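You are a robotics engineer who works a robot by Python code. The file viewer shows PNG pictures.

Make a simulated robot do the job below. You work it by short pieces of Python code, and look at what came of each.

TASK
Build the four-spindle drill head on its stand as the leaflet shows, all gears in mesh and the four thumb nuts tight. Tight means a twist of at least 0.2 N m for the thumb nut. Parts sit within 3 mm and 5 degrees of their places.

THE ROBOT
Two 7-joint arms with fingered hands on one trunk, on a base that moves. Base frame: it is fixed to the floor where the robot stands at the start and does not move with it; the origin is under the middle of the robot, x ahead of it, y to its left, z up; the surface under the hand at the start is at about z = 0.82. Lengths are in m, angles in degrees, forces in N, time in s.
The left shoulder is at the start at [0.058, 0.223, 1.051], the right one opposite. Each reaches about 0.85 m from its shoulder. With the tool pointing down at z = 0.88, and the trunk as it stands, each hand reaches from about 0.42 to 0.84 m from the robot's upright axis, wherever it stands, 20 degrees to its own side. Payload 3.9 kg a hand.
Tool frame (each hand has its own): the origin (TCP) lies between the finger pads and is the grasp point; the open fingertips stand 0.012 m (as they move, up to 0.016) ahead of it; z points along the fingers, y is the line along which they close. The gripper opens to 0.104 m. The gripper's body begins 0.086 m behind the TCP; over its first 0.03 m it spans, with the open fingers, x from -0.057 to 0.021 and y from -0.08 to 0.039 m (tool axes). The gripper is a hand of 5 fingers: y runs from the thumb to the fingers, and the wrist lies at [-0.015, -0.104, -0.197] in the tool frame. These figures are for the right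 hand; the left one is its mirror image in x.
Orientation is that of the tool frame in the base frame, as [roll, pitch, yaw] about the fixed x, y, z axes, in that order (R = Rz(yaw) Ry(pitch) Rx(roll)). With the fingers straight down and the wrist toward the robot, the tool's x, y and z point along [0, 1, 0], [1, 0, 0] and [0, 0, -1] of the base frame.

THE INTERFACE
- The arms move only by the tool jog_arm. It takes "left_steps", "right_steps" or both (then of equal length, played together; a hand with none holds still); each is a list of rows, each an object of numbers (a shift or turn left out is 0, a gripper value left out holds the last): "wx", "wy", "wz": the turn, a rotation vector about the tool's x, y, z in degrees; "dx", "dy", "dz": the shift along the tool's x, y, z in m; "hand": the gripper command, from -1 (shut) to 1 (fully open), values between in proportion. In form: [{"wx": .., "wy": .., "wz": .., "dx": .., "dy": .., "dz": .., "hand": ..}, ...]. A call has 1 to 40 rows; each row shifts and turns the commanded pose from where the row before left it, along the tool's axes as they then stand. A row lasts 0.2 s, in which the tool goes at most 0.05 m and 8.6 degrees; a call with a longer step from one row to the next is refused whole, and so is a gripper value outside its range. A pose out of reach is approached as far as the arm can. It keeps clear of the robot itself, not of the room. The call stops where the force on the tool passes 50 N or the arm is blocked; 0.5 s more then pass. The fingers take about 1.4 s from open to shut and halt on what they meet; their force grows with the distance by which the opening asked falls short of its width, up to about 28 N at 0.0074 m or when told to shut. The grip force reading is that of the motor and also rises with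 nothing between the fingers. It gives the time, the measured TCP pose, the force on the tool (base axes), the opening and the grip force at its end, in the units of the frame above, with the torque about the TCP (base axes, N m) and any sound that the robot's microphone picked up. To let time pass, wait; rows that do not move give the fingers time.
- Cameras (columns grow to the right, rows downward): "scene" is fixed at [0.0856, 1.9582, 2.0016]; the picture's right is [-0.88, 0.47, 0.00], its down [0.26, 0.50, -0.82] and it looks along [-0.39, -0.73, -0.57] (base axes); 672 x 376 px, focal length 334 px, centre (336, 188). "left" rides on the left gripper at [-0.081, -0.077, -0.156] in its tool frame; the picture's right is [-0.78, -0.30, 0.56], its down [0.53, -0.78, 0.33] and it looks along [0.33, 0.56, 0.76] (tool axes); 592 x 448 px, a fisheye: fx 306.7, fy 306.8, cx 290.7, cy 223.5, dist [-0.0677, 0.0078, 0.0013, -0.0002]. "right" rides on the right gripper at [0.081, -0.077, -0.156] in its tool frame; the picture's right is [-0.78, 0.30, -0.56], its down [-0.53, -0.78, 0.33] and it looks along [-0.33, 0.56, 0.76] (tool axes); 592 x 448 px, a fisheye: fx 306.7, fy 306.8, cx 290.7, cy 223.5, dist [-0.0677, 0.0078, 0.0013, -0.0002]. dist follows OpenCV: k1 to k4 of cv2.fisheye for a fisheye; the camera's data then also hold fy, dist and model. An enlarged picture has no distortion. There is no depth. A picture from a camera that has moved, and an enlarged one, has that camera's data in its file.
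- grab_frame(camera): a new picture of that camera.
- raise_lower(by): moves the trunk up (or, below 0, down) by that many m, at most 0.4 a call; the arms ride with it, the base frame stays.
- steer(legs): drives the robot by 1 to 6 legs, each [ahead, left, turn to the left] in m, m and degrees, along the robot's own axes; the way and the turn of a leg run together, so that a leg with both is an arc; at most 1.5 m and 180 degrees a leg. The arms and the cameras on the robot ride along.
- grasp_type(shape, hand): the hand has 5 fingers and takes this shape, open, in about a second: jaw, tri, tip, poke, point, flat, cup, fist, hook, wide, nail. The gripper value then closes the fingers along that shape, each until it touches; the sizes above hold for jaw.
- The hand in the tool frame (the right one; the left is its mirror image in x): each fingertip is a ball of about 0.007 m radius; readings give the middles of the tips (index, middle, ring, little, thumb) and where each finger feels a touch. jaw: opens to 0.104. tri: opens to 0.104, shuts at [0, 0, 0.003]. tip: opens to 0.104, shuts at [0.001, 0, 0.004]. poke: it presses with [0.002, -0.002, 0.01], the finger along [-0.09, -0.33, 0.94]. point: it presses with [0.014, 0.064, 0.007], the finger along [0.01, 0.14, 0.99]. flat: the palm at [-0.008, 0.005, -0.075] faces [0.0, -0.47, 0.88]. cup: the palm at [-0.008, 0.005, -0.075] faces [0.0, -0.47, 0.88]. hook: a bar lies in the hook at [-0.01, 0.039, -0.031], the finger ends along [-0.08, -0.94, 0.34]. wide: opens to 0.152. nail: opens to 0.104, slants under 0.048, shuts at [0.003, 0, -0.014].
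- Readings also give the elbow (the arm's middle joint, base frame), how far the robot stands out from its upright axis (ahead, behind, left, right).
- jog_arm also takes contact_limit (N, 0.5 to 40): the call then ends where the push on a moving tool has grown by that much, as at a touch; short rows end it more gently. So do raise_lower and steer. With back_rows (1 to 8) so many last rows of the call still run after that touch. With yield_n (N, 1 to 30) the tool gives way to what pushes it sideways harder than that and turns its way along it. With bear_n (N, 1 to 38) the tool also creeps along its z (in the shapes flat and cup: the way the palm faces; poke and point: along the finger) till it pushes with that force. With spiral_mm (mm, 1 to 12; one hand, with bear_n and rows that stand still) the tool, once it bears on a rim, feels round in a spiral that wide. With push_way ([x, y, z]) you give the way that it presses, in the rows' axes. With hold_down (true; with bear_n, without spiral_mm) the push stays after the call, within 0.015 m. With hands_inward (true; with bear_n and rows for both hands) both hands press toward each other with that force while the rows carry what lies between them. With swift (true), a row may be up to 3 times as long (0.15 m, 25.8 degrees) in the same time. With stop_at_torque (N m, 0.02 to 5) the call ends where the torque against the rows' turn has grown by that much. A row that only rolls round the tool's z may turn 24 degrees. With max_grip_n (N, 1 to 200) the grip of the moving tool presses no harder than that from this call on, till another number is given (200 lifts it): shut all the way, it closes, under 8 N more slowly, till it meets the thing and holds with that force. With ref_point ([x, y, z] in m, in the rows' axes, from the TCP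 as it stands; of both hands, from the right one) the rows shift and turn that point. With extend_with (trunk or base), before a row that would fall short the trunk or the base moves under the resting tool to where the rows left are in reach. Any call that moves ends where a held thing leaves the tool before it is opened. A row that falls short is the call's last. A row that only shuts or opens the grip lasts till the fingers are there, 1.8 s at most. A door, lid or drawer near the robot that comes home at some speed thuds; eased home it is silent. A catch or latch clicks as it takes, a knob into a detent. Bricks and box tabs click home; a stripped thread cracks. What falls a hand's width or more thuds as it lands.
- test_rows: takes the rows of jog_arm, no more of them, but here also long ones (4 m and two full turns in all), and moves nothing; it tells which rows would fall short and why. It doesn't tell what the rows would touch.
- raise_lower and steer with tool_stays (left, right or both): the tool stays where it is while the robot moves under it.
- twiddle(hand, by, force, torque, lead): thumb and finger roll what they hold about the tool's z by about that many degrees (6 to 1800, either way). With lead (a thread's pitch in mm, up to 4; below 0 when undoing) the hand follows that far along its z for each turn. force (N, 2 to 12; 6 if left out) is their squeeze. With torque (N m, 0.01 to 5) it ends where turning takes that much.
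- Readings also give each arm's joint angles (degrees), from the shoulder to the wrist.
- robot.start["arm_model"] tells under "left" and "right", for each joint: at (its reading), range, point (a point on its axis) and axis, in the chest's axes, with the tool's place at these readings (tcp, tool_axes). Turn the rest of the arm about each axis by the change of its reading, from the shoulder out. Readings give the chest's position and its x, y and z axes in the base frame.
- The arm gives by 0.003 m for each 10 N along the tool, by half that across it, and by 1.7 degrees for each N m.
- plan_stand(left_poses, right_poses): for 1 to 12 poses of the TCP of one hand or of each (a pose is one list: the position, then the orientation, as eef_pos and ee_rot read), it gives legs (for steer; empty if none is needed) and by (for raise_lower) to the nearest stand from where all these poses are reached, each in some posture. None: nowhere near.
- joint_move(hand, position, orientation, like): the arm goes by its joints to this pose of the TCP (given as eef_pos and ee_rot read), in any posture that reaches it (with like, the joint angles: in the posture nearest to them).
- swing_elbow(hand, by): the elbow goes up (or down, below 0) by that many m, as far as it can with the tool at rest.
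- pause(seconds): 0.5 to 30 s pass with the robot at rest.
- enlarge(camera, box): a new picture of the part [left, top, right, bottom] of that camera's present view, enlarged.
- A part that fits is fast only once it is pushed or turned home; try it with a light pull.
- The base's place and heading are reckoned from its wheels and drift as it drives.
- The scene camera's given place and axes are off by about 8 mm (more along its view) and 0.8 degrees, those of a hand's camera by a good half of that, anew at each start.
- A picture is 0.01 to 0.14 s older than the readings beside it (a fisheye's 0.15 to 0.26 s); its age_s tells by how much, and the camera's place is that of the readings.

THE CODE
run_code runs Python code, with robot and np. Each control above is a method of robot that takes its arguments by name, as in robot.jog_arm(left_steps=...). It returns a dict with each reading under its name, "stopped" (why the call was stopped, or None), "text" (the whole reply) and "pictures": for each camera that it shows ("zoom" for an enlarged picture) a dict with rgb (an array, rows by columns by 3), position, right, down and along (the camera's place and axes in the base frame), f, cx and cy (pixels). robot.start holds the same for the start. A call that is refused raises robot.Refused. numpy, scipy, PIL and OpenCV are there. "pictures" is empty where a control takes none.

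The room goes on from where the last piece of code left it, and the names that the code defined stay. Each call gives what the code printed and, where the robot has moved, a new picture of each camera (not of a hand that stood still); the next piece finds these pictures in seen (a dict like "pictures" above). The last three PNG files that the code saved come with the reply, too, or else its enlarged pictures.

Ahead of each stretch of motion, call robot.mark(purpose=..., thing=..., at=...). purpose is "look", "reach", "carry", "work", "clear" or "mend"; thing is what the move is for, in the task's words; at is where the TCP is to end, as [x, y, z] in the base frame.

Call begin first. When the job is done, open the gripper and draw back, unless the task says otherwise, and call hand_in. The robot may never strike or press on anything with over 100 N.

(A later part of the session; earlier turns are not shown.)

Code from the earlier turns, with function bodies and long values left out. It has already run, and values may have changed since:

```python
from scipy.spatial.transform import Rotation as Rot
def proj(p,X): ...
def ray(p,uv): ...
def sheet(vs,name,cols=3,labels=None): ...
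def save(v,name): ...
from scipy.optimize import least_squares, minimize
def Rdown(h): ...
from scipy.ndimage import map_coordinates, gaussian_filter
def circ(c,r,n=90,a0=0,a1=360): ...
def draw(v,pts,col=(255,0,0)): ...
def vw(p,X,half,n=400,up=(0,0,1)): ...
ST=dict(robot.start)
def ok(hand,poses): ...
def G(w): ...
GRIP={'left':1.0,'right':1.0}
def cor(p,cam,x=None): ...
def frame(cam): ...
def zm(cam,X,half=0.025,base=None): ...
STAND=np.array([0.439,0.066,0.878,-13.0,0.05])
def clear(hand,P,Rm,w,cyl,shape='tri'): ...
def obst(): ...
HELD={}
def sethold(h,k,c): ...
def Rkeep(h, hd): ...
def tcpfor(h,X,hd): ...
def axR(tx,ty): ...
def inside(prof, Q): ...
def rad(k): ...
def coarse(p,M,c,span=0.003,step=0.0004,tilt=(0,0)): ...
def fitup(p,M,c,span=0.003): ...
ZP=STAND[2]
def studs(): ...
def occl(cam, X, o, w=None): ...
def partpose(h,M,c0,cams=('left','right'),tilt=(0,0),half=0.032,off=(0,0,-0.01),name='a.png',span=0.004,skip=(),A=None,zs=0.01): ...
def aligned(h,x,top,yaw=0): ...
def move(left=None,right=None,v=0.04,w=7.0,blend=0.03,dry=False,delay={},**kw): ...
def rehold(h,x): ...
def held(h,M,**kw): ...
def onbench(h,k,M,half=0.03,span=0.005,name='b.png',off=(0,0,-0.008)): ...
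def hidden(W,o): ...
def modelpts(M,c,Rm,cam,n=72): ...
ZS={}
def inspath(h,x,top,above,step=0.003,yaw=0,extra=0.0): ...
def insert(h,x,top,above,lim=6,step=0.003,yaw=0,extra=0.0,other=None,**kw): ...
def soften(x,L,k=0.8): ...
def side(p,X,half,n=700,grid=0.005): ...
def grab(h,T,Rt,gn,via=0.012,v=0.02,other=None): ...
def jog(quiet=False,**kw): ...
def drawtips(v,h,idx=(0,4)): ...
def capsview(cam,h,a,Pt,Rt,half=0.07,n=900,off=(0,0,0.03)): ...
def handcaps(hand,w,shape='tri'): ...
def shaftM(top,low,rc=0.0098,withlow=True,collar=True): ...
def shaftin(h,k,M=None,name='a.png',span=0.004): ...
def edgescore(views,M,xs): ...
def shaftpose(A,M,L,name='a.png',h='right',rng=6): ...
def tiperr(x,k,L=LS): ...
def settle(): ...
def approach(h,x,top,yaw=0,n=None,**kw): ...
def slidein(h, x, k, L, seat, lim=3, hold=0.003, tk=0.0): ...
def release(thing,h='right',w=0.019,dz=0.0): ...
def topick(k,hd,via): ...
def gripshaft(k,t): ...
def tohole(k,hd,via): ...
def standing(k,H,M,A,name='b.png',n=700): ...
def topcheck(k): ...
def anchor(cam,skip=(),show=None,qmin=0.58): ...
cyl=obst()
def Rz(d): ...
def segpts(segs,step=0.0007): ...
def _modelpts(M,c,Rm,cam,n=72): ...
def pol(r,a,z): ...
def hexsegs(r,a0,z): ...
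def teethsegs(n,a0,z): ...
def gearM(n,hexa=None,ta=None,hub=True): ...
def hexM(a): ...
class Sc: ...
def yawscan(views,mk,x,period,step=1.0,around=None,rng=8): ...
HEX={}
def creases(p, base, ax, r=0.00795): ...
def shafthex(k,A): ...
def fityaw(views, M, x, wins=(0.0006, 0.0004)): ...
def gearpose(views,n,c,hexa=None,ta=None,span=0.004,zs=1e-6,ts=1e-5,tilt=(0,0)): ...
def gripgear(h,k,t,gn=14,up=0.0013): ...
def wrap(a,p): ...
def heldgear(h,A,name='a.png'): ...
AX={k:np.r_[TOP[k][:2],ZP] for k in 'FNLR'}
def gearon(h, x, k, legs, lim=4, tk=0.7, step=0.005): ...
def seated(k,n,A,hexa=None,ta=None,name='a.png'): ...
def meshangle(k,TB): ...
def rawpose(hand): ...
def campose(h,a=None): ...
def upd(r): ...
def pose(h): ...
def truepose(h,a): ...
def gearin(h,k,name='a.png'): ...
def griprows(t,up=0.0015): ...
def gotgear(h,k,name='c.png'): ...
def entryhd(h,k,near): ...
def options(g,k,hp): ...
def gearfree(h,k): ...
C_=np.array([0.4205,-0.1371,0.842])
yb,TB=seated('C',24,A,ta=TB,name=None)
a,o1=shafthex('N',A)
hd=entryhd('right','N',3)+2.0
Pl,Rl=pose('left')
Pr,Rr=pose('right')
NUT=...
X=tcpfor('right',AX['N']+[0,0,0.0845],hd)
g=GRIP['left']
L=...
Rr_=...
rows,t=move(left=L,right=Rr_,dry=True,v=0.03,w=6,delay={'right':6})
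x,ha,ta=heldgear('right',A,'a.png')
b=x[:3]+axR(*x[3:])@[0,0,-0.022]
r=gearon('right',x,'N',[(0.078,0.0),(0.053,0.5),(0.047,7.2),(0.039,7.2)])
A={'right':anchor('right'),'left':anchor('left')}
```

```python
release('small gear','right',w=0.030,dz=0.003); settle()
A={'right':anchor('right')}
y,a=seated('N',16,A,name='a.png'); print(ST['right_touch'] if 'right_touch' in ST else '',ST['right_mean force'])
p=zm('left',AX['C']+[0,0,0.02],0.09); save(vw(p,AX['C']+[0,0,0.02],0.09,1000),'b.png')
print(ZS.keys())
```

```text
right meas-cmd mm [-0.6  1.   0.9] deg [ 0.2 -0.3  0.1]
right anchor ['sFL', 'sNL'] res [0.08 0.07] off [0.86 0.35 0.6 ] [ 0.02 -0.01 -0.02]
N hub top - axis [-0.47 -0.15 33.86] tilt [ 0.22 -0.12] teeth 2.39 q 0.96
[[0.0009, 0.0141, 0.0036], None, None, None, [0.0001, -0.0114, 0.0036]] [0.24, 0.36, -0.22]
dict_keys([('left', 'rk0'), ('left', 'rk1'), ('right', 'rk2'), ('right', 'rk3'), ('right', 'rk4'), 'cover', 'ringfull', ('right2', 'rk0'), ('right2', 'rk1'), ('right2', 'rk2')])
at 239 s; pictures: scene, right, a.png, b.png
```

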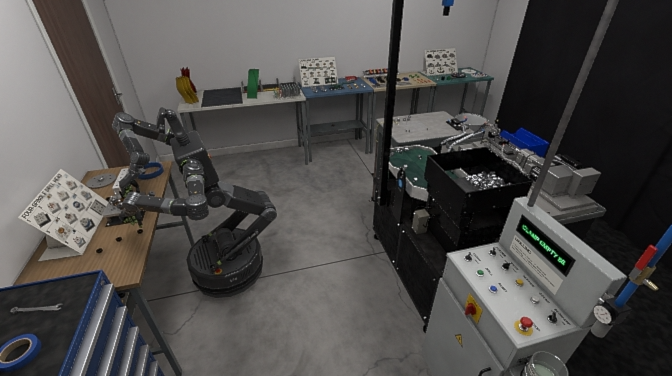

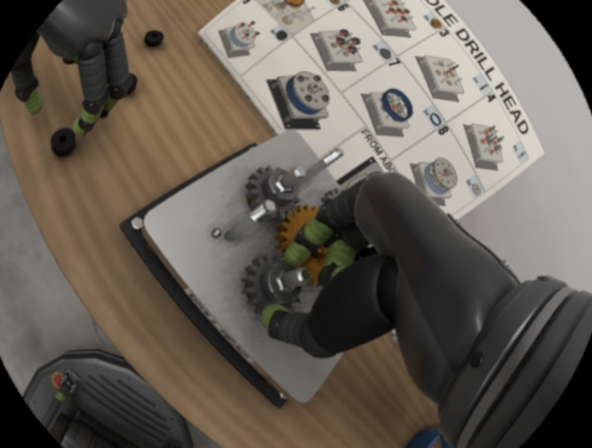

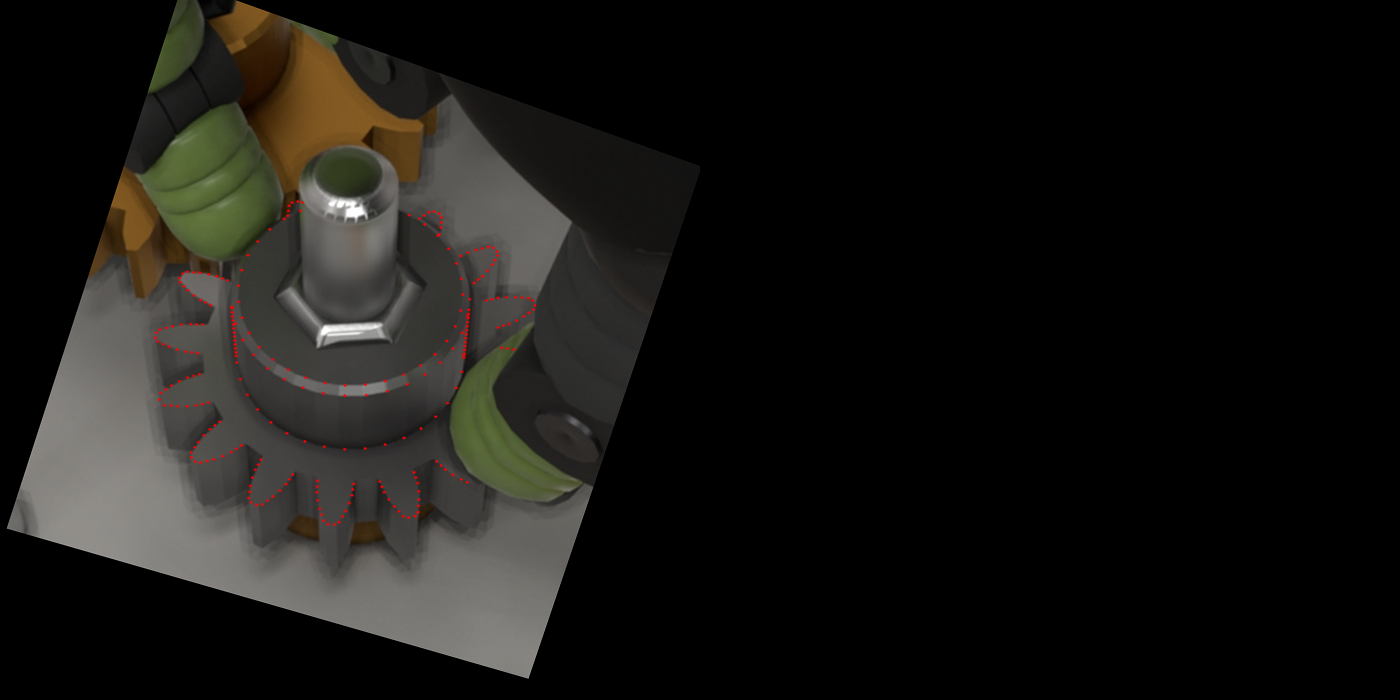

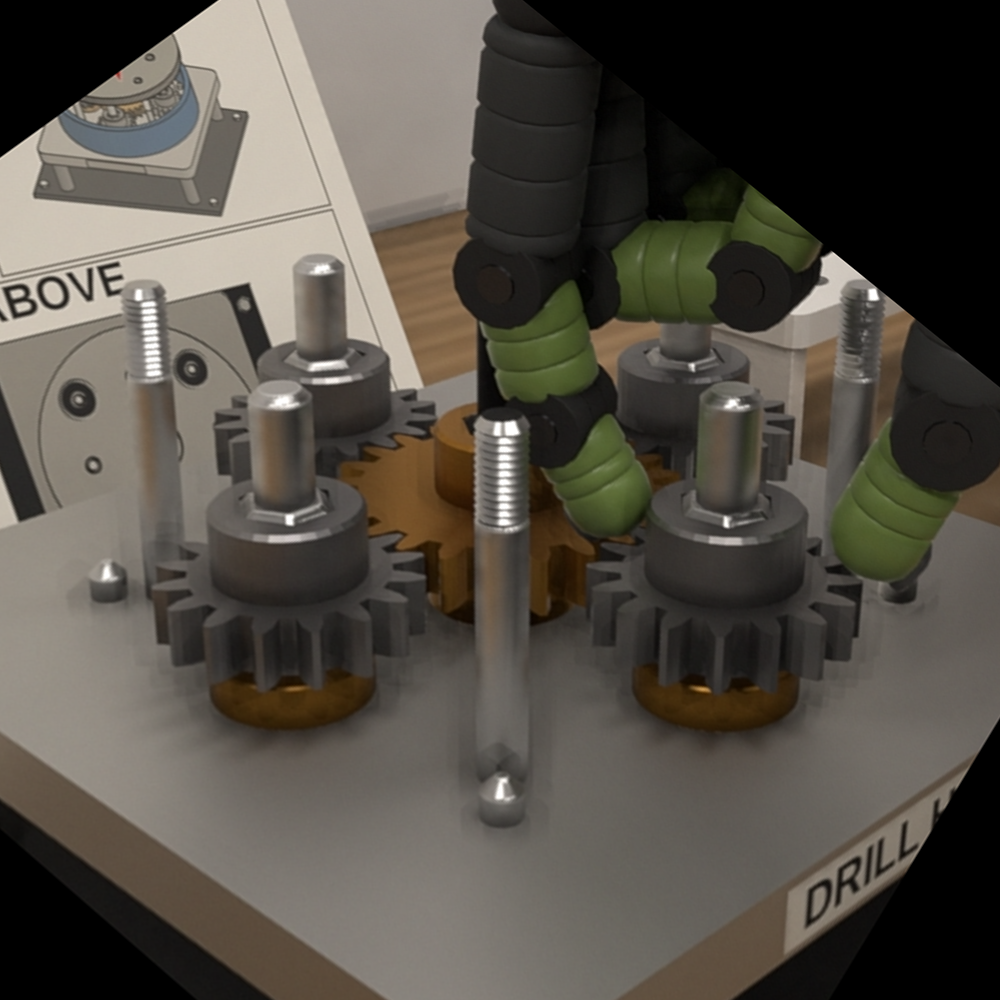

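```python
p=ZS['ringfull']; print(p['position'],p['rgb'].shape,p['f'])
RC=np.array([0.30,-0.345,0.84])
v1=vw(p,RC,0.11,700)
pc=ZS['cover']; v2=vw(pc,[0.59,-0.37,0.83],0.11,700)
sheet([v1,v2],'a.png',2)
z=robot.enlarge(camera='right',box=[355,75,425,145])['pictures']['zoom']; z2=robot.enlarge(camera='right',box=[262,62,340,140])['pictures']['zoom']
from PIL import Image
Image.fromarray(np.hstack([z['rgb'],z2['rgb']])).save('b.png')
```

```text
[ 0.3666 -0.3501  1.0342] (448, 592, 3) 306.7
at 239 s; pictures: a.png, b.png
```

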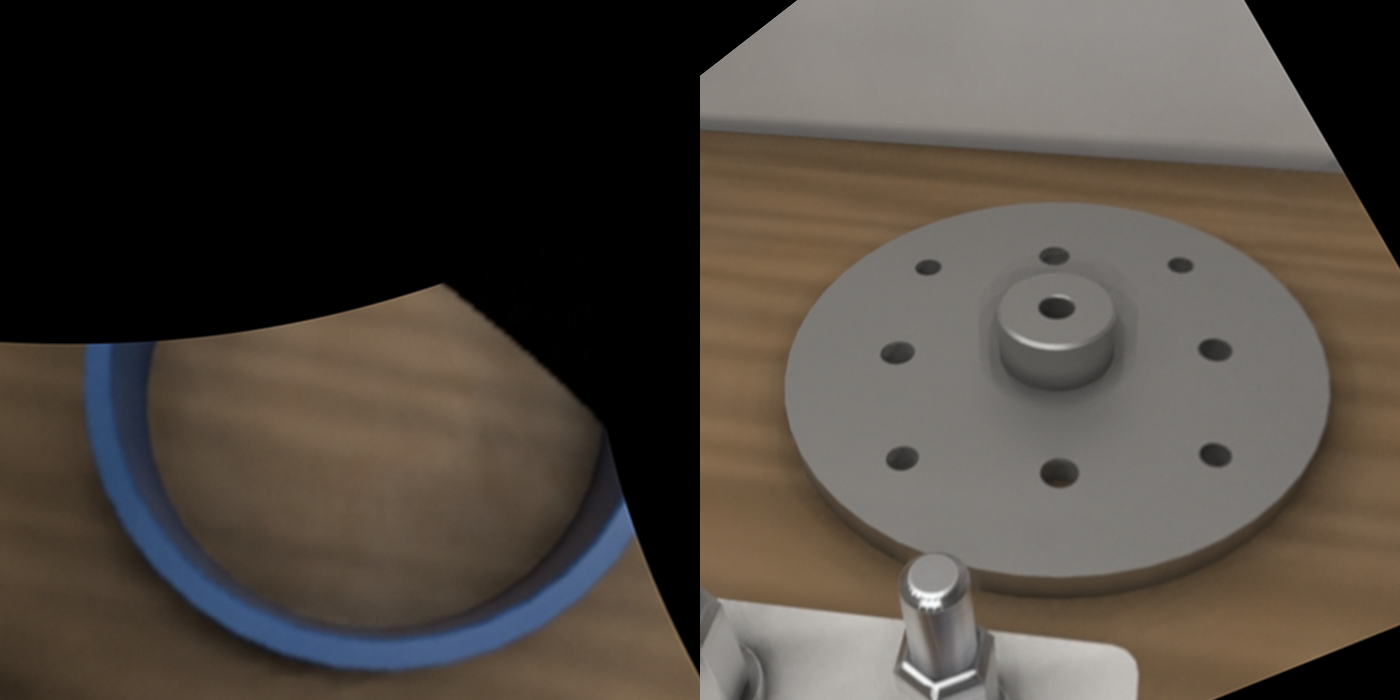

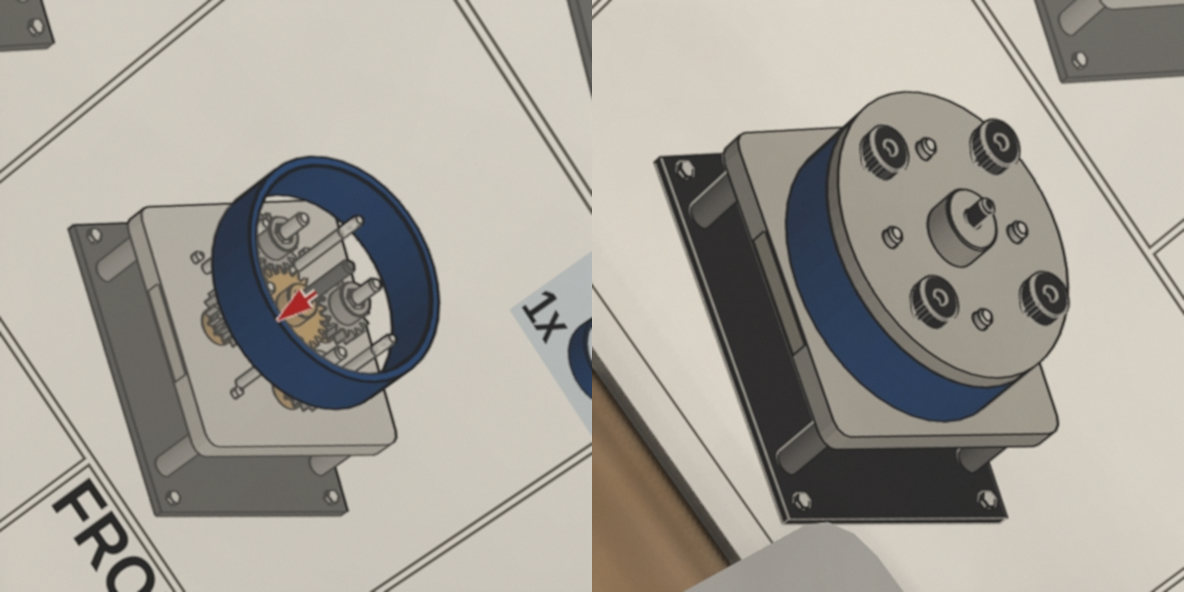

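```python
import os,glob
print(os.getcwd(),len(glob.glob('*.png')),sorted(glob.glob('*'))[-8:])
p=ZS['ringfull']
def ringM(ri=0.076,ro=0.083,H=0.040):
    return dict(prof=[(-H,0,ri,ri,ro,ro)],circles=[(ri,0),(ro,0),(ri,-H),(ro,-H)],sides=[],segs=[])
def Rlean(hd,th): return Rdown(hd)@Rot.from_euler('x',th,degrees=True).as_matrix()
print(Rlean(0,15))
RC=np.array([0.30,-0.345,0.86])
for hd in (-60,-38,-15,0,12):
    Pp=RC+pol(0.0795,hd,-0.012); Ps=AX['C']+pol(0.0795,hd,0.028)
    print(hd,[ (th,ok('right',[(np.r_[AX['N'][:2],1.0],Rdown(9)),(Pp+[0,0,0.1],Rlean(hd,th)),(Pp,Rlean(hd,th)),(Pp+[0,0,0.17],Rlean(hd,th)),(Ps+[0,0,0.1],Rlean(hd,th)),(Ps,Rlean(hd,th))])) for th in (0,15,30)])
cy2=dict(cyl); 
for k in 'FNLR': cy2['h'+k]=(AX[k][0],AX[k][1],0.013,ZP+0.034); cy2['t'+k]=(AX[k][0],AX[k][1],0.0225,ZP+0.022)
for th in (0,12,25):
    print(th,' '.join('%d:%.0f'%(hd,1000*clear('right',AX['C']+pol(0.0795,hd,0.031),Rlean(hd,th),0.016,cy2,'tri')[0]) for hd in range(-90,25,3)))
```

```text
/workdir/runs/start0 3 ['a.png', 'b.png', 'c.png', 'now.json', 'pics', 'printed.txt']
[[ 0.      0.9659 -0.2588]
 [ 1.     -0.      0.    ]
 [ 0.     -0.2588 -0.9659]]
-60 [(0, 'j1:054'), (15, 'j1:032'), (30, 'j1:016')]
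-38 [(0, 'ok'), (15, 'ok'), (30, 'ok')]
-15 [(0, 'ok'), (15, 'ok'), (30, 'ok')]
0 [(0, 'ok'), (15, 'ok'), (30, 'ok')]
12 [(0, 'ok'), (15, 'ok'), (30, 'ok')]
0 -90:-6 -87:-4 -84:-2 -81:-1 -78:0 -75:2 -72:3 -69:0 -66:-3 -63:-6 -60:-9 -57:-12 -54:-9 -51:-5 -48:-2 -45:1 -42:4 -39:2 -36:-0 -33:-1 -30:-3 -27:-5 -24:-7 -21:-9 -18:-10 -15:-12 -12:-14 -9:-12 -6:-10 -3:-9 0:-7 3:-5 6:-3 9:-2 12:-0 15:2 18:3 21:0 24:-3
12 -90:-4 -87:-2 -84:0 -81:2 -78:3 -75:4 -72:2 -69:-1 -66:-3 -63:-6 -60:-9 -57:-12 -54:-9 -51:-6 -48:-3 -45:-0 -42:3 -39:4 -36:2 -33:2 -30:-0 -27:-2 -24:-5 -21:-6 -18:-7 -15:-8 -12:-9 -9:-8 -6:-7 -3:-6 0:-5 3:-3 6:-1 9:1 12:2 15:4 18:2 21:-0 24:-3
25 -90:-1 -87:0 -84:3 -81:5 -78:6 -75:5 -72:2 -69:-2 -66:-5 -63:-8 -60:-11 -57:-13 -54:-10 -51:-7 -48:-4 -45:-1 -42:2 -39:6 -36:6 -33:4 -30:2 -27:-0 -24:-2 -21:-4 -18:-6 -15:-6 -12:-7 -9:-7 -6:-6 -3:-4 0:-3 3:-1 6:1 9:4 12:6 15:5 18:2 21:-1 24:-5
at 239 s; pictures: scene
```

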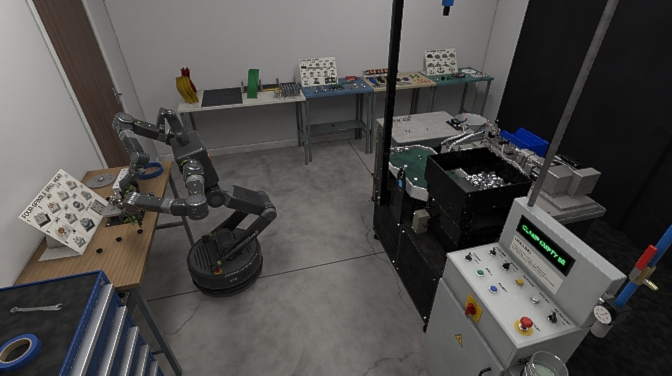

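```python
fs=sorted(glob.glob('pics/*right*'),key=os.path.getmtime); print(len(fs),fs[-25:])
im=Image.open(fs[-1]); print(im.info)
```

```text
646 ['pics/1509_right.png', 'pics/1960_right.png', 'pics/1597_right.json', 'pics/1138_right.json', 'pics/807_right.png', 'pics/1004_right.png', 'pics/696_right.png', 'pics/1328_right.json', 'pics/000_right.json', 'pics/1857_right.png', 'pics/1653_right.png', 'pics/1827_right.json', 'pics/947_right.json', 'pics/1807_right.json', 'pics/1725_right.png', 'pics/1956_right.json', 'pics/929_right.json', 'pics/1816_right.json', 'pics/1781_right.png', 'pics/724_right.png', 'pics/1531_right.png', 'pics/1336_right.json', 'pics/1867_right.json', 'pics/544_right.json', 'pics/1233_right.json']
Traceback (most recent call last):
  File "code118", line 3, in <module>
    im=Image.open(fs[-1]); print(im.info)
PIL.UnidentifiedImageError: cannot identify image file 'pics/1233_right.json'
at 239 s; pictures: none, as the robot has not moved
```

```python
import json
def loadpic(f):
    d=json.load(open(f)); d={k:(np.array(v) if isinstance(v,list) else v) for k,v in d.items()}; d['rgb']=np.array(Image.open(f[:-4]+'png').convert('RGB')); return d
fs=sorted(glob.glob('pics/*_right.json'),key=lambda f:int(os.path.basename(f).split('_')[0]))
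print(json.load(open(fs[-1])))
good=[];last=None
for f in fs:
    d=json.load(open(f)); pos=np.array(d['position'])
    if last is not None and np.linalg.norm(pos-last)<0.01: good[-1]=f; continue
    good.append(f); last=pos
out=[];lb=[];RV=[]
for f in good:
    p=cor(loadpic(f),'right'); I=p['rgb'].astype(int); m=(I[:,:,2]>I[:,:,0]+25)
    uv=proj(p,RC)[0]
    if 0<uv[0]<592 and 0<uv[1]<448:
        u,v=uv.astype(int); n=m[max(0,v-90):v+90,max(0,u-90):u+90].sum()
        if n>1500: RV.append((f,p)); out.append(vw(p,RC-[0,0,0.02],0.12,300)); lb.append(f[5:9]+' %d'%n)
sheet(out,'a.png',5,lb)
```

```text
{'position': [0.3016, 0.1462, 1.0765], 'right': [0.425, -0.7156, 0.5544], 'down': [-0.6821, -0.6558, -0.3236], 'along': [0.5951, -0.2407, -0.7668], 'f': 306.7, 'cx': 290.7, 'cy': 223.5, 'fy': 306.8, 'dist': [-0.0677, 0.0078, 0.0013, -0.0002], 'model': 'fisheye', 'age_s': 0.195}
at 239 s; pictures: a.png
```

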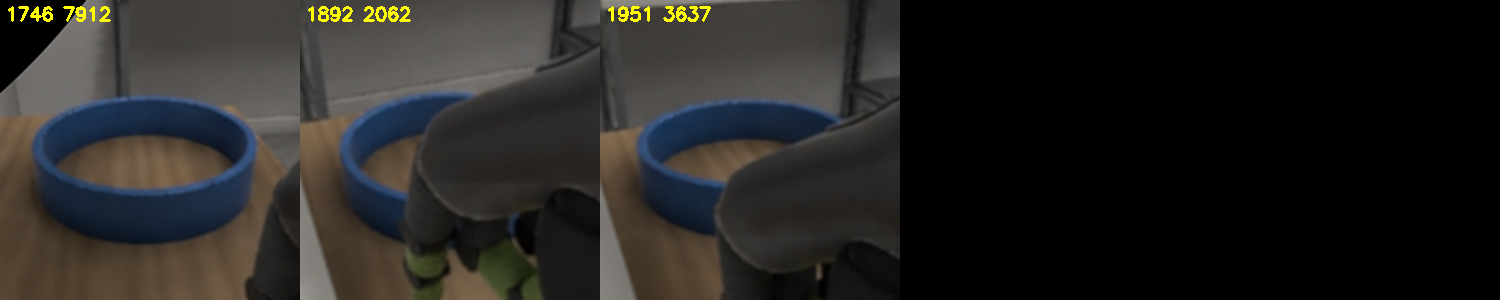

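```python
from scipy.optimize import minimize
from skimage import measure if False else None
```

```text
Traceback (most recent call last):
  File "code120", line 3
    from skimage import measure if False else None
                                ^^
SyntaxError: invalid syntax
at 239 s; pictures: none, as the robot has not moved
```

```python
import cv2
def blueedge(p,thr=8):
    I=p['rgb'].astype(float); s=gaussian_filter(I[:,:,2]-I[:,:,0],0.7); up=cv2.resize(s,None,fx=3,fy=3,interpolation=cv2.INTER_LINEAR)
    cs,_=cv2.findContours((up>thr).astype(np.uint8),cv2.RETR_LIST,cv2.CHAIN_APPROX_NONE); return np.vstack([(c[:,0]+0.5)/3-0.5 for c in cs if len(c)>200])
def ringres(p,E,c,Rm,H,ri,ro):
    # signed distance (m) of each edge ray from the outline of the tube whose top centre is c
    o=Rm.T@(p['position']-c); d=ray(p,E)@Rm; t0=(0-o[2])/d[:,2]; t1=(-H-o[2])/d[:,2]
    tm=np.clip(-(o[:2]@d[:,:2].T)/(d[:,:2]**2).sum(1),t0,t1); r=lambda t:np.linalg.norm(o[:2]+d[:,:2]*t[:,None],axis=1)
    a=r(tm)-ro; b=ri-np.maximum(r(t0),r(t1)); return np.maximum(a,b)*np.abs(d[:,2])**0.5
VS=[RV[0][1],ZS['ringfull']]; ES=[]
for p in VS:
    E=blueedge(p,0)[::3]; e=ringres(p,E,np.array([0.30,-0.345,0.86]),np.eye(3),0.04,0.076,0.083); H_,W_=p['rgb'].shape[:2]
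    m=(np.abs(e)<0.015)&(E[:,0]>3)&(E[:,0]<W_-4)&(E[:,1]>3)&(E[:,1]<H_-4)&(np.hypot(E[:,0]-290,E[:,1]-223)<320); ES.append(E[m]); print(m.sum())
def f(v): return np.concatenate([ringres(p,E,np.r_[v[:2],0.82+v[2]],np.eye(3),v[2],v[3],v[4]) for p,E in zip(VS,ES)])*1000
s=least_squares(f,[0.30,-0.345,0.04,0.076,0.083],loss='cauchy',f_scale=1.0,x_scale=0.001); print(s.x,np.median(np.abs(s.fun)))
v=s.x; out=[]
for p in VS:
    w=vw(p,[v[0],v[1],0.84],0.11,700)
    for rr in v[3:]:
        for z in (0.82,0.82+v[2]): draw(w,circ(np.array([v[0],v[1],z]),rr,60))
    out.append(w)
sheet(out,'a.png',2)
```

```text
598
564
[ 0.3067 -0.3373  0.0425  0.0778  0.0825] 0.6672664170233269
at 239 s; pictures: a.png
```

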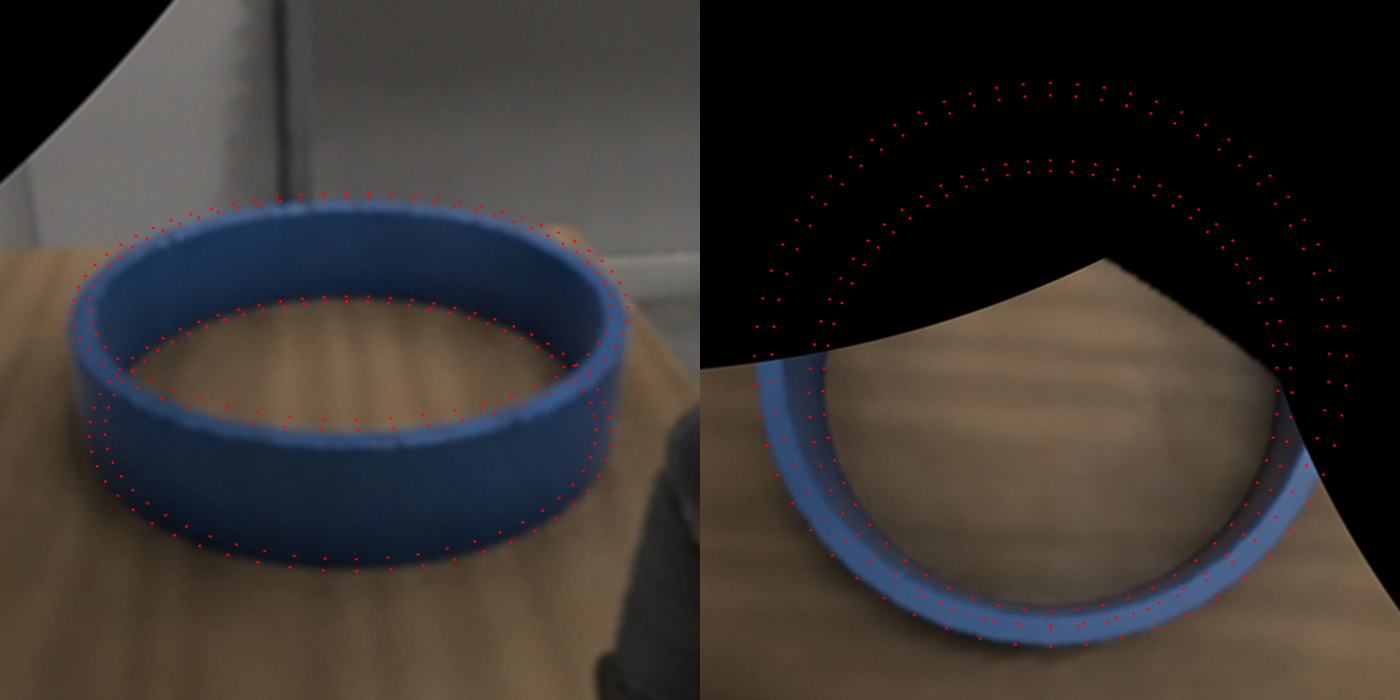

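```python
RC=np.array([0.3065,-0.338,0.86]); HR=-30; TH=12
Pp=RC+pol(0.0795,HR,0); Pr,Rr=pose('right'); g=GRIP['right']
robot.mark(purpose='reach',thing='blue ring',at=(Pp-[0,0,0.009]).tolist())
r=move(right=[(Pr+[0,0,0.03],Rr,g),(np.r_[Pr[:2],0.99],Rr,g),(np.array([0.385,-0.06,0.99]),Rdown(-3),g),(Pp+[0,0.03,0.085],Rlean(HR,TH),g),(Pp+[0,0,0.035],Rlean(HR,TH),g)],v=0.04)
upd(robot.grasp_type(shape='tri',hand='right')); GRIP['right']=1.0
p=zm('right',RC+pol(0.03,HR,-0.02),0.12); save(vw(p,RC+pol(0.03,HR,-0.02),0.12,900),'a.png')
```

```text
t 243.5 stopped: None
  right [ 0.3739 -0.3765  0.894 ] hd -29.8 tilt 12.3 0.2 F [0.3, -0.1, -0.2] M [-0.01, 0.01, 0.0] open 0.0306 grip 0.2
   > right joints allow a turn about the tool's z of: [290.0, -40.0]
    right meas-cmd mm [-1.1  2.3 -1.5] deg [ 0.4 -0.2  0.2]
at 245 s; pictures: scene, right, a.png
```

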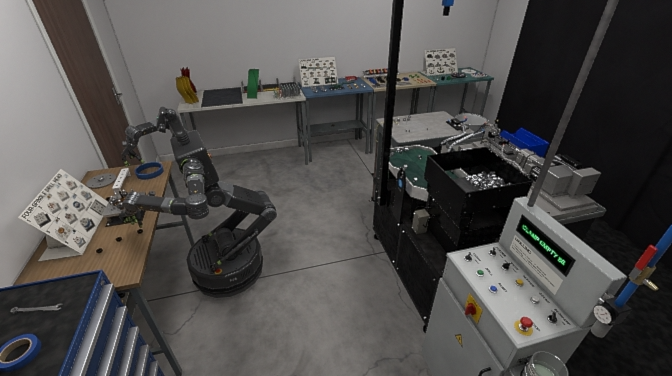

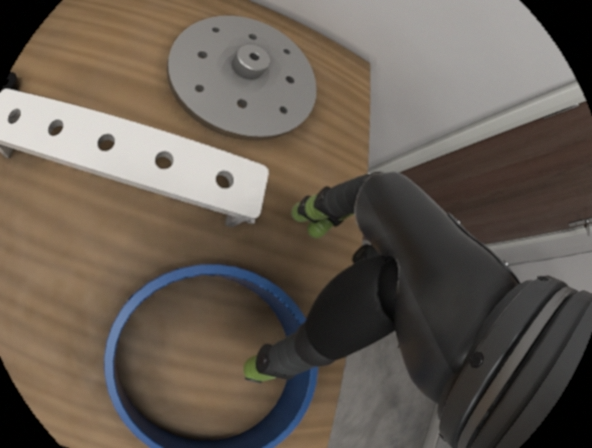

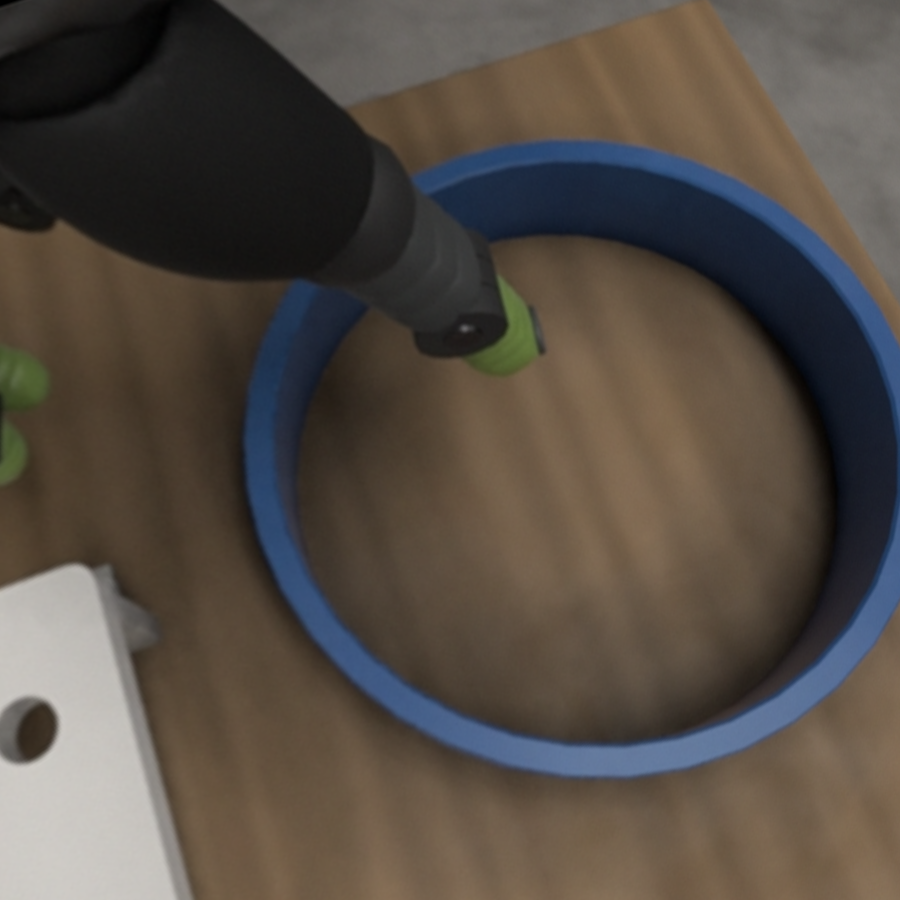

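```python
def bigzoom(cam,X,r,n=2):
    b=frame(cam); uv=proj(b,np.vstack([circ(np.array(X),r,36),circ(np.array(X)-[0,0,0.04],r,36)])); lo=np.clip(uv.min(0)-3,0,[592,448]); hi=np.clip(uv.max(0)+3,0,[592,448])
    return cor(robot.enlarge(camera=cam,box=[int(lo[0]),int(lo[1]),int(hi[0]),int(hi[1])])['pictures']['zoom'],cam)
def edgefit(views,pts,v0,wins=(0.003,0.0015,0.0008,0.0005),prior=None,scale=None):
    # pts(v,cam,mask=None)->(W,T,mask): model points, tangents
    v=np.array(v0,float); imgs=[gaussian_filter(p['rgb'].astype(float),(1.0,1.0,0)) for p in views]
    for w in wins:
        data=[]
        for p,img in zip(views,imgs):
            W,T,vis=pts(v,p['position']); m=vis&~hidden(W,p['position']); W=W[m]; T=T[m]
            uv=proj(p,W); tv=proj(p,W+1e-4*T)-uv; tv/=np.linalg.norm(tv,axis=1)[:,None]+1e-12; nv=np.stack([-tv[:,1],tv[:,0]],1)
            sc=p['f']/np.linalg.norm(W-p['position'],axis=1); ds=np.linspace(-w,w,31); S=uv[:,None]+nv[:,None]*(ds[None]*sc[:,None])[:,:,None]
            I=np.stack([map_coordinates(img[:,:,k],[S[...,1],S[...,0]],order=1,mode='nearest') for k in range(3)],-1)
            g=np.linalg.norm(np.gradient(I,axis=1),axis=2)/(ds[1]-ds[0])*1e-4; j=(g*np.exp(-0.5*(ds/w)**2))[:,1:-1].argmax(1)+1; i=np.arange(len(j))
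            den=g[i,j-1]-2*g[i,j]+g[i,j+1]; off=np.clip(0.5*(g[i,j-1]-g[i,j+1])/np.where(np.abs(den)<1e-9,-1e-9,den),-1,1)
            E=uv+nv*((ds[j]+off*(ds[1]-ds[0]))*sc)[:,None]; Hh,Ww=img.shape[:2]
            wt=np.clip(g[i,j]/1.5,0,1)*(uv[:,0]>4)*(uv[:,0]<Ww-4)*(uv[:,1]>4)*(uv[:,1]<Hh-4)*(I.sum(2).min(1)>3)
            data.append((p,m,nv,E,wt,sc))
        def f(v,pr=True):
            r=[((proj(p,pts(v,p['position'])[0][m])-E)*nv).sum(1)/sc*1000*wt for p,m,nv,E,wt,sc in data]
            if pr and prior is not None: r.append((v-np.array(v0))/np.array(prior)*0.1)
            return np.concatenate(r)
        k=len(v) if prior is not None else 0
        def rho(z):
            o=np.stack([np.log1p(z),1/(1+z),-1/(1+z)**2])
            if k: o[0,-k:]=z[-k:]; o[1,-k:]=1; o[2,-k:]=0
            return o
        v=least_squares(f,v,loss=rho,f_scale=max(w*200,0.12),x_scale=scale if scale is not None else 1e-3).x
    e=f(v,False); wt=np.concatenate([d[4] for d in data]); return v,np.mean(np.abs(e[wt>0.5])<0.25),int((wt>0.5).sum())
AN=np.radians(np.arange(0,360,3.)); CS=np.stack([np.cos(AN),np.sin(AN),0*AN],1); TS=np.stack([-np.sin(AN),np.cos(AN),0*AN],1)
def ringpts(c,Rm,H,ri,ro,cam):
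    o=Rm.T@(cam-c); P=np.vstack([CS*ri,CS*ro,CS*ri-[0,0,H],CS*ro-[0,0,H]]); T=np.vstack([TS]*4); d=o-P
    Q=P[:,None]+d[:,None]/d[:,2,None,None]*np.linspace(0.001,H,30)[None,:,None]; r=np.linalg.norm(Q[...,:2],axis=2)
    vis=~((r>ri-0.0001)&(r<ro+0.0001)&(Q[...,2]<0.0005)).any(1); vis[:2*len(AN)]=True
    return c+P@Rm.T,T@Rm.T,vis
p=bigzoom('right',RC,0.088)
pts=lambda v,cam:ringpts(np.r_[v[:2],0.82+v[2]],np.eye(3),v[2],v[3],v[4],cam)
v,q,n=edgefit([p],pts,[0.3065,-0.338,0.039,0.076,0.083]); print(v,q,n); RG=v.copy()
def show(p,W,vis,name=None):
    w=dict(p); w['rgb']=p['rgb'].copy(); draw(w,W[vis]); return w
W,T,vis=pts(v,p['position']); w1=show(p,W,vis)
pc2=bigzoom('right',[0.59,-0.37,0.85],0.095); ZS['cover2']=pc2
save(w1,'a.png'); save(vw(pc2,[0.59,-0.37,0.83],0.1,900),'b.png')
```

```text
[ 0.3056 -0.3351  0.0429  0.0752  0.0821] 0.9551020408163265 245
at 245 s; pictures: a.png, b.png
```

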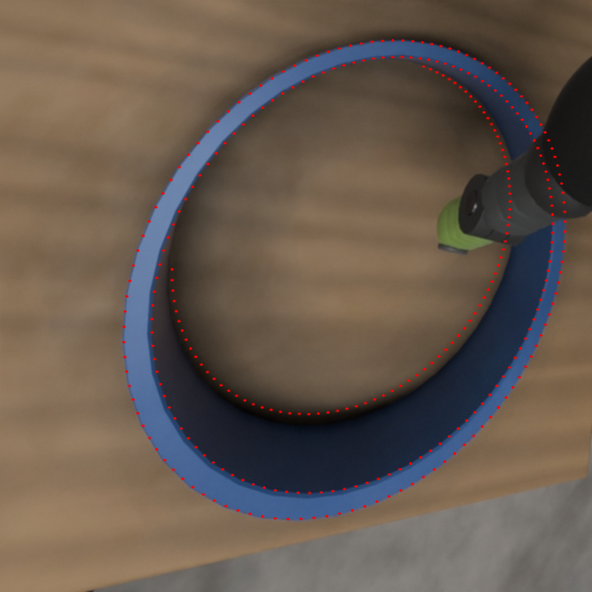

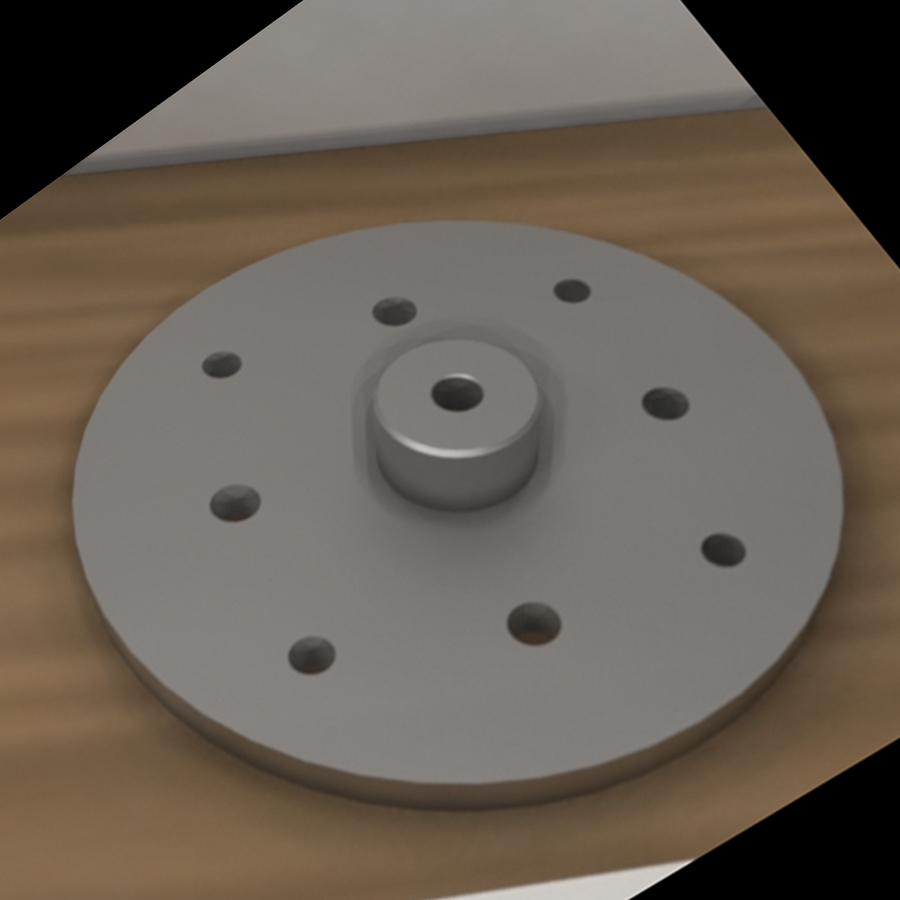

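```python
def boost(p):
    q=dict(p); I=gaussian_filter(p['rgb'].astype(float),(0.8,0.8,0)); s=(I[:,:,2]-I[:,:,0])/(I.sum(2)+15)
    q['rgb']=np.clip(np.stack([128+s*600,I[:,:,2]*1.2,I[:,:,0]],-1),2,255).astype(np.uint8); return q
for H0 in (0.036,0.039,0.041):
    k=(p['position'][2]-0.82-H0)/(p['position'][2]-0.82-RG[2]); c0=p['position'][:2]+(RG[:2]-p['position'][:2])*k
    v,q,n=edgefit([boost(p)],pts,[*c0,H0,RG[3]*k,RG[4]*k],wins=(0.002,0.0012,0.0008,0.0005)); print(v,q,n)
W,T,vis=pts(v,p['position']); save(show(boost(p),W,vis),'a.png')
pl=zm('left',AX['C']+[0,0,0.0],0.09); out=[]
for a in (45,135,225,315):
    X=AX['C']+pol(0.073,STAND[3]+a,0.003); w=vw(cor(zm('left',X,0.012),'left',None),X,0.01,350); draw(w,circ(X-[0,0,0.003],0.003,16)); draw(w,np.array([X+[0,0,z] for z in (0.001,0.003,0.005)])); out.append(w)
sheet(out,'b.png',4)
```

```text
[ 0.3032 -0.3367  0.0362  0.0776  0.0851] 0.9791666666666666 288
[ 0.3033 -0.3366  0.0366  0.0774  0.0849] 0.9791666666666666 288
[ 0.3035 -0.3365  0.037   0.0773  0.0847] 0.9721254355400697 287
at 245 s; pictures: a.png, b.png
```

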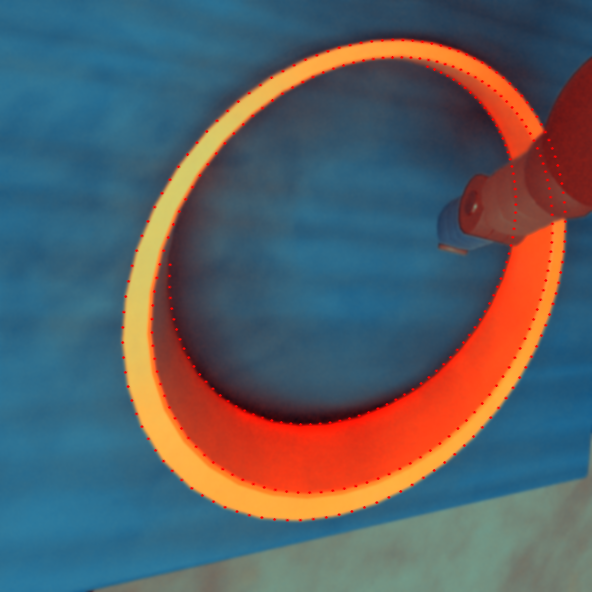

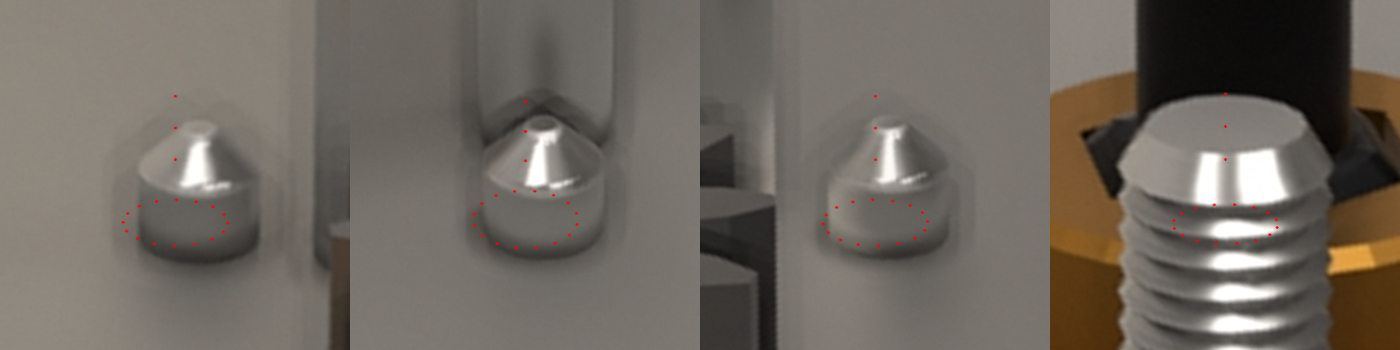

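```python
RI,RO,RH=0.0772,0.0847,0.037
RC=np.array([0.3033,-0.3366,0.82+RH]); Pp=RC+pol(0.0812,HR,-0.0075)
robot.mark(purpose='reach',thing='blue ring',at=Pp.tolist())
r=move(right=[(Pp+[0,0,0.025],Rlean(HR,TH),G(0.05)),(Pp,Rlean(HR,TH),G(0.03))],v=0.02)
r=jog(right_steps=[dict(hand=-1.0)],max_grip_n=28); settle()
def ringfit(c0,tilt=(0,0),A=None,cams=('right',),name='a.png',wins=(0.004,0.002,0.001,0.0006)):
    views=[]
    for c in cams:
        p=bigzoom(c,c0,0.092); views.append(boost(cor(p,c,A[c]) if A else p))
    pts=lambda v,cam:ringpts(v[:3],axR(*v[3:5]),RH,RI,RO,cam)
    v,q,n=edgefit(views,pts,np.r_[c0,tilt],wins=wins,scale=[1e-3]*3+[0.012]*2)
    print('ring top',v[:3],'tilt',np.round(np.degrees(v[3:]),2),'q %.2f'%q,n)
    if name: sheet([show(p,*pts(v,p['position'])[::2]) for p in views],name,2)
    return v
xg=ringfit(RC); P,Rm=pose('right'); print('in tool',Rm.T@(xg[:3]-P)*1000, ST['right_touch'],ST['right_fingertips'],ST['right_mean force'])
```

```text
t 246.6 stopped: None
  right [ 0.3731 -0.3777  0.8478] hd -29.9 tilt 11.9 -0.3 F [-1.2, -0.3, 0.2] M [0.0, -0.02, 0.02] open 0.033 grip 3.2
   > right joints allow a turn about the tool's z of: [300.0, -40.0]
    right meas-cmd mm [-1.6  2.1 -3.1] deg [ 0.1 -0.1  0.3]
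t 248.5 stopped: None
  right [ 0.3746 -0.3794  0.8471] hd -30.0 tilt 11.6 -0.3 F [-0.8, -0.5, -0.3] M [-0.06, -0.12, -0.07] open 0.0003 grip 27.8
   > left_mean force: [0.2, -0.16, -0.15]
   > right_mean force: [0.28, -0.04, 0.13]
   > right_touch: [[0.0084, 0.0019, 0.0055], [-0.0051, 0.0032, 0.0079], -, -, [0.0002, -0.0042, 0.002]]
   > right joints allow a turn about the tool's z of: [300.0, -40.0]
    right meas-cmd mm [-0.2  0.4 -3.9] deg [ 0.  -0.4  0.3]
ring top [ 0.3034 -0.3379  0.8558] tilt [-0.03  0.24] q 0.96 277
in tool [  0.1659 -82.4212   8.1773] [[0.008, 0.0015, 0.0049], [-0.0082, 0.0019, 0.0051], None, None, [-0.0002, -0.0043, 0.0019]] [[0.009, 0.0058, 0.0042], [-0.0089, 0.006, 0.0029], [-0.0251, -0.0057, -0.0641], [-0.036, -0.0076, -0.0694], [0.0004, -0.0089, 0.0032]] [0.81, 0.87, 0.37]
at 249 s; pictures: scene, right, a.png
```

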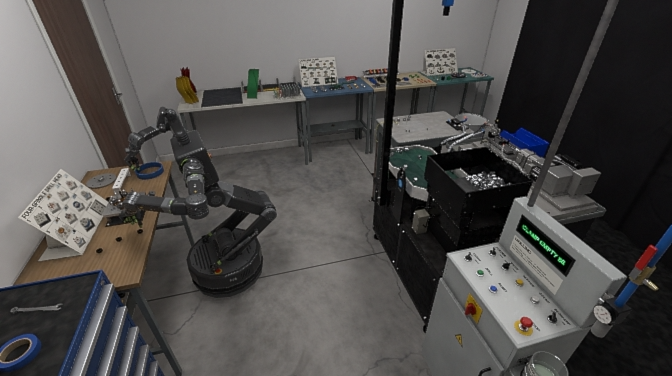

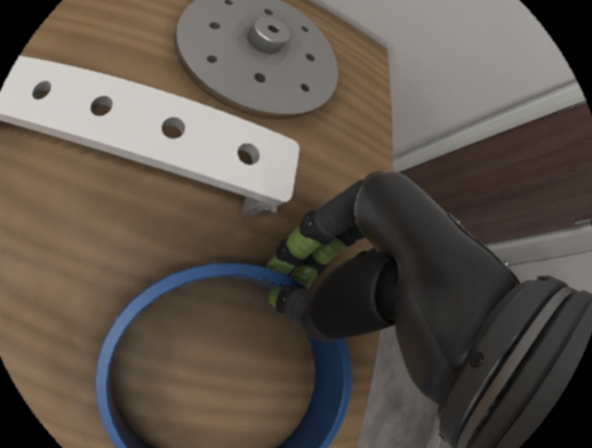

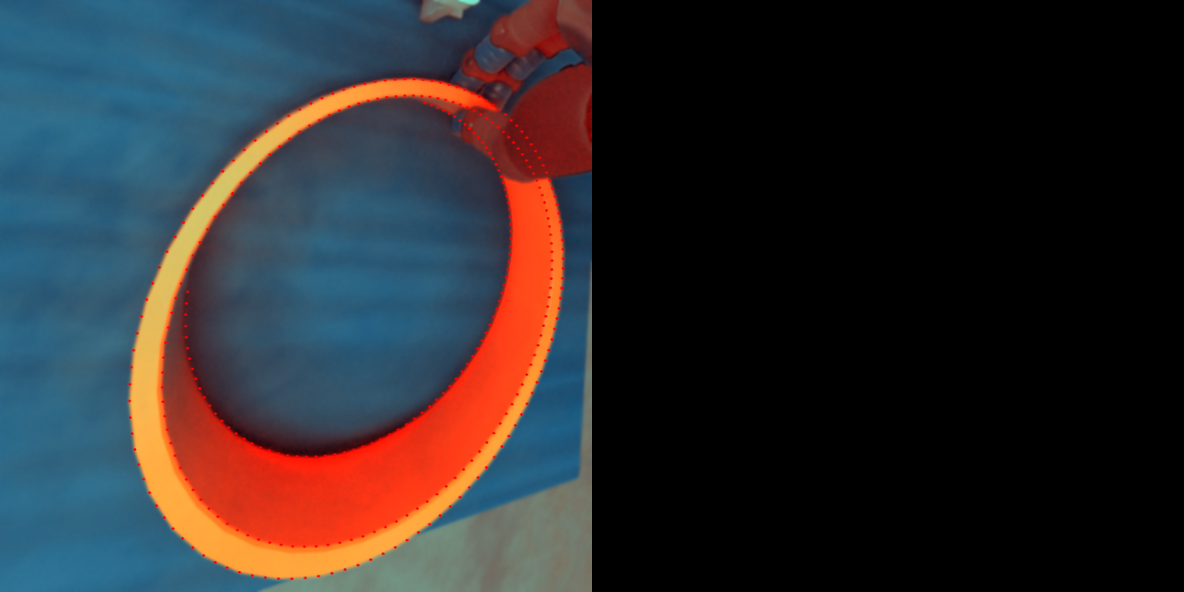

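```python
sethold('right','ring',xg[:3]); P,Rm=pose('right')
robot.mark(purpose='carry',thing='blue ring',at=(AX['C']+pol(0.081,-39,0.03)).tolist())
r=move(right=[(P+[0,0,0.02],Rm,-1)],v=0.008); settle()
P,Rm=pose('right'); xg=ringfit(P+Rm@HELD['right']['t'],wins=(0.006,0.004,0.002,0.001,0.0006)); print('in tool',Rm.T@(xg[:3]-P)*1000, ST['right_touch'],ST['right_fingertips'],ST['right_mean force'],ST['right_moment'])
```

```text
t 250.3 stopped: None
  right [ 0.3738 -0.3792  0.8687] hd -30.0 tilt 11.5 -0.2 F [0.2, -0.1, -3.9] M [-0.12, -0.28, 0.0] open 0.0 grip 27.6
   > right_touch: [[0.0077, 0.0014, 0.0047], [-0.0065, 0.0029, 0.0082], -, -, [-0.0001, -0.0057, 0.0001]]
   > right joints allow a turn about the tool's z of: [300.0, -40.0]
    right meas-cmd mm [-1.   0.6 -2.3] deg [ 0.  -0.5  0.3]
ring top [ 0.3025 -0.336   0.8731] tilt [ 0.22 -0.07] q 0.78 162
in tool [ -0.5278 -82.292   12.7283] [[0.0074, 0.0016, 0.0049], [-0.007, 0.0026, 0.0077], None, None, [-0.0003, -0.0058, 0.0004]] [[0.009, 0.0058, 0.0042], [-0.0099, 0.0055, 0.0028], [-0.0253, -0.0047, -0.0654], [-0.0364, -0.0062, -0.0696], [0.0004, -0.0089, 0.0032]] [0.47, 0.16, -3.31] [-0.14, -0.24, 0.02]
at 251 s; pictures: scene, right, a.png
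```

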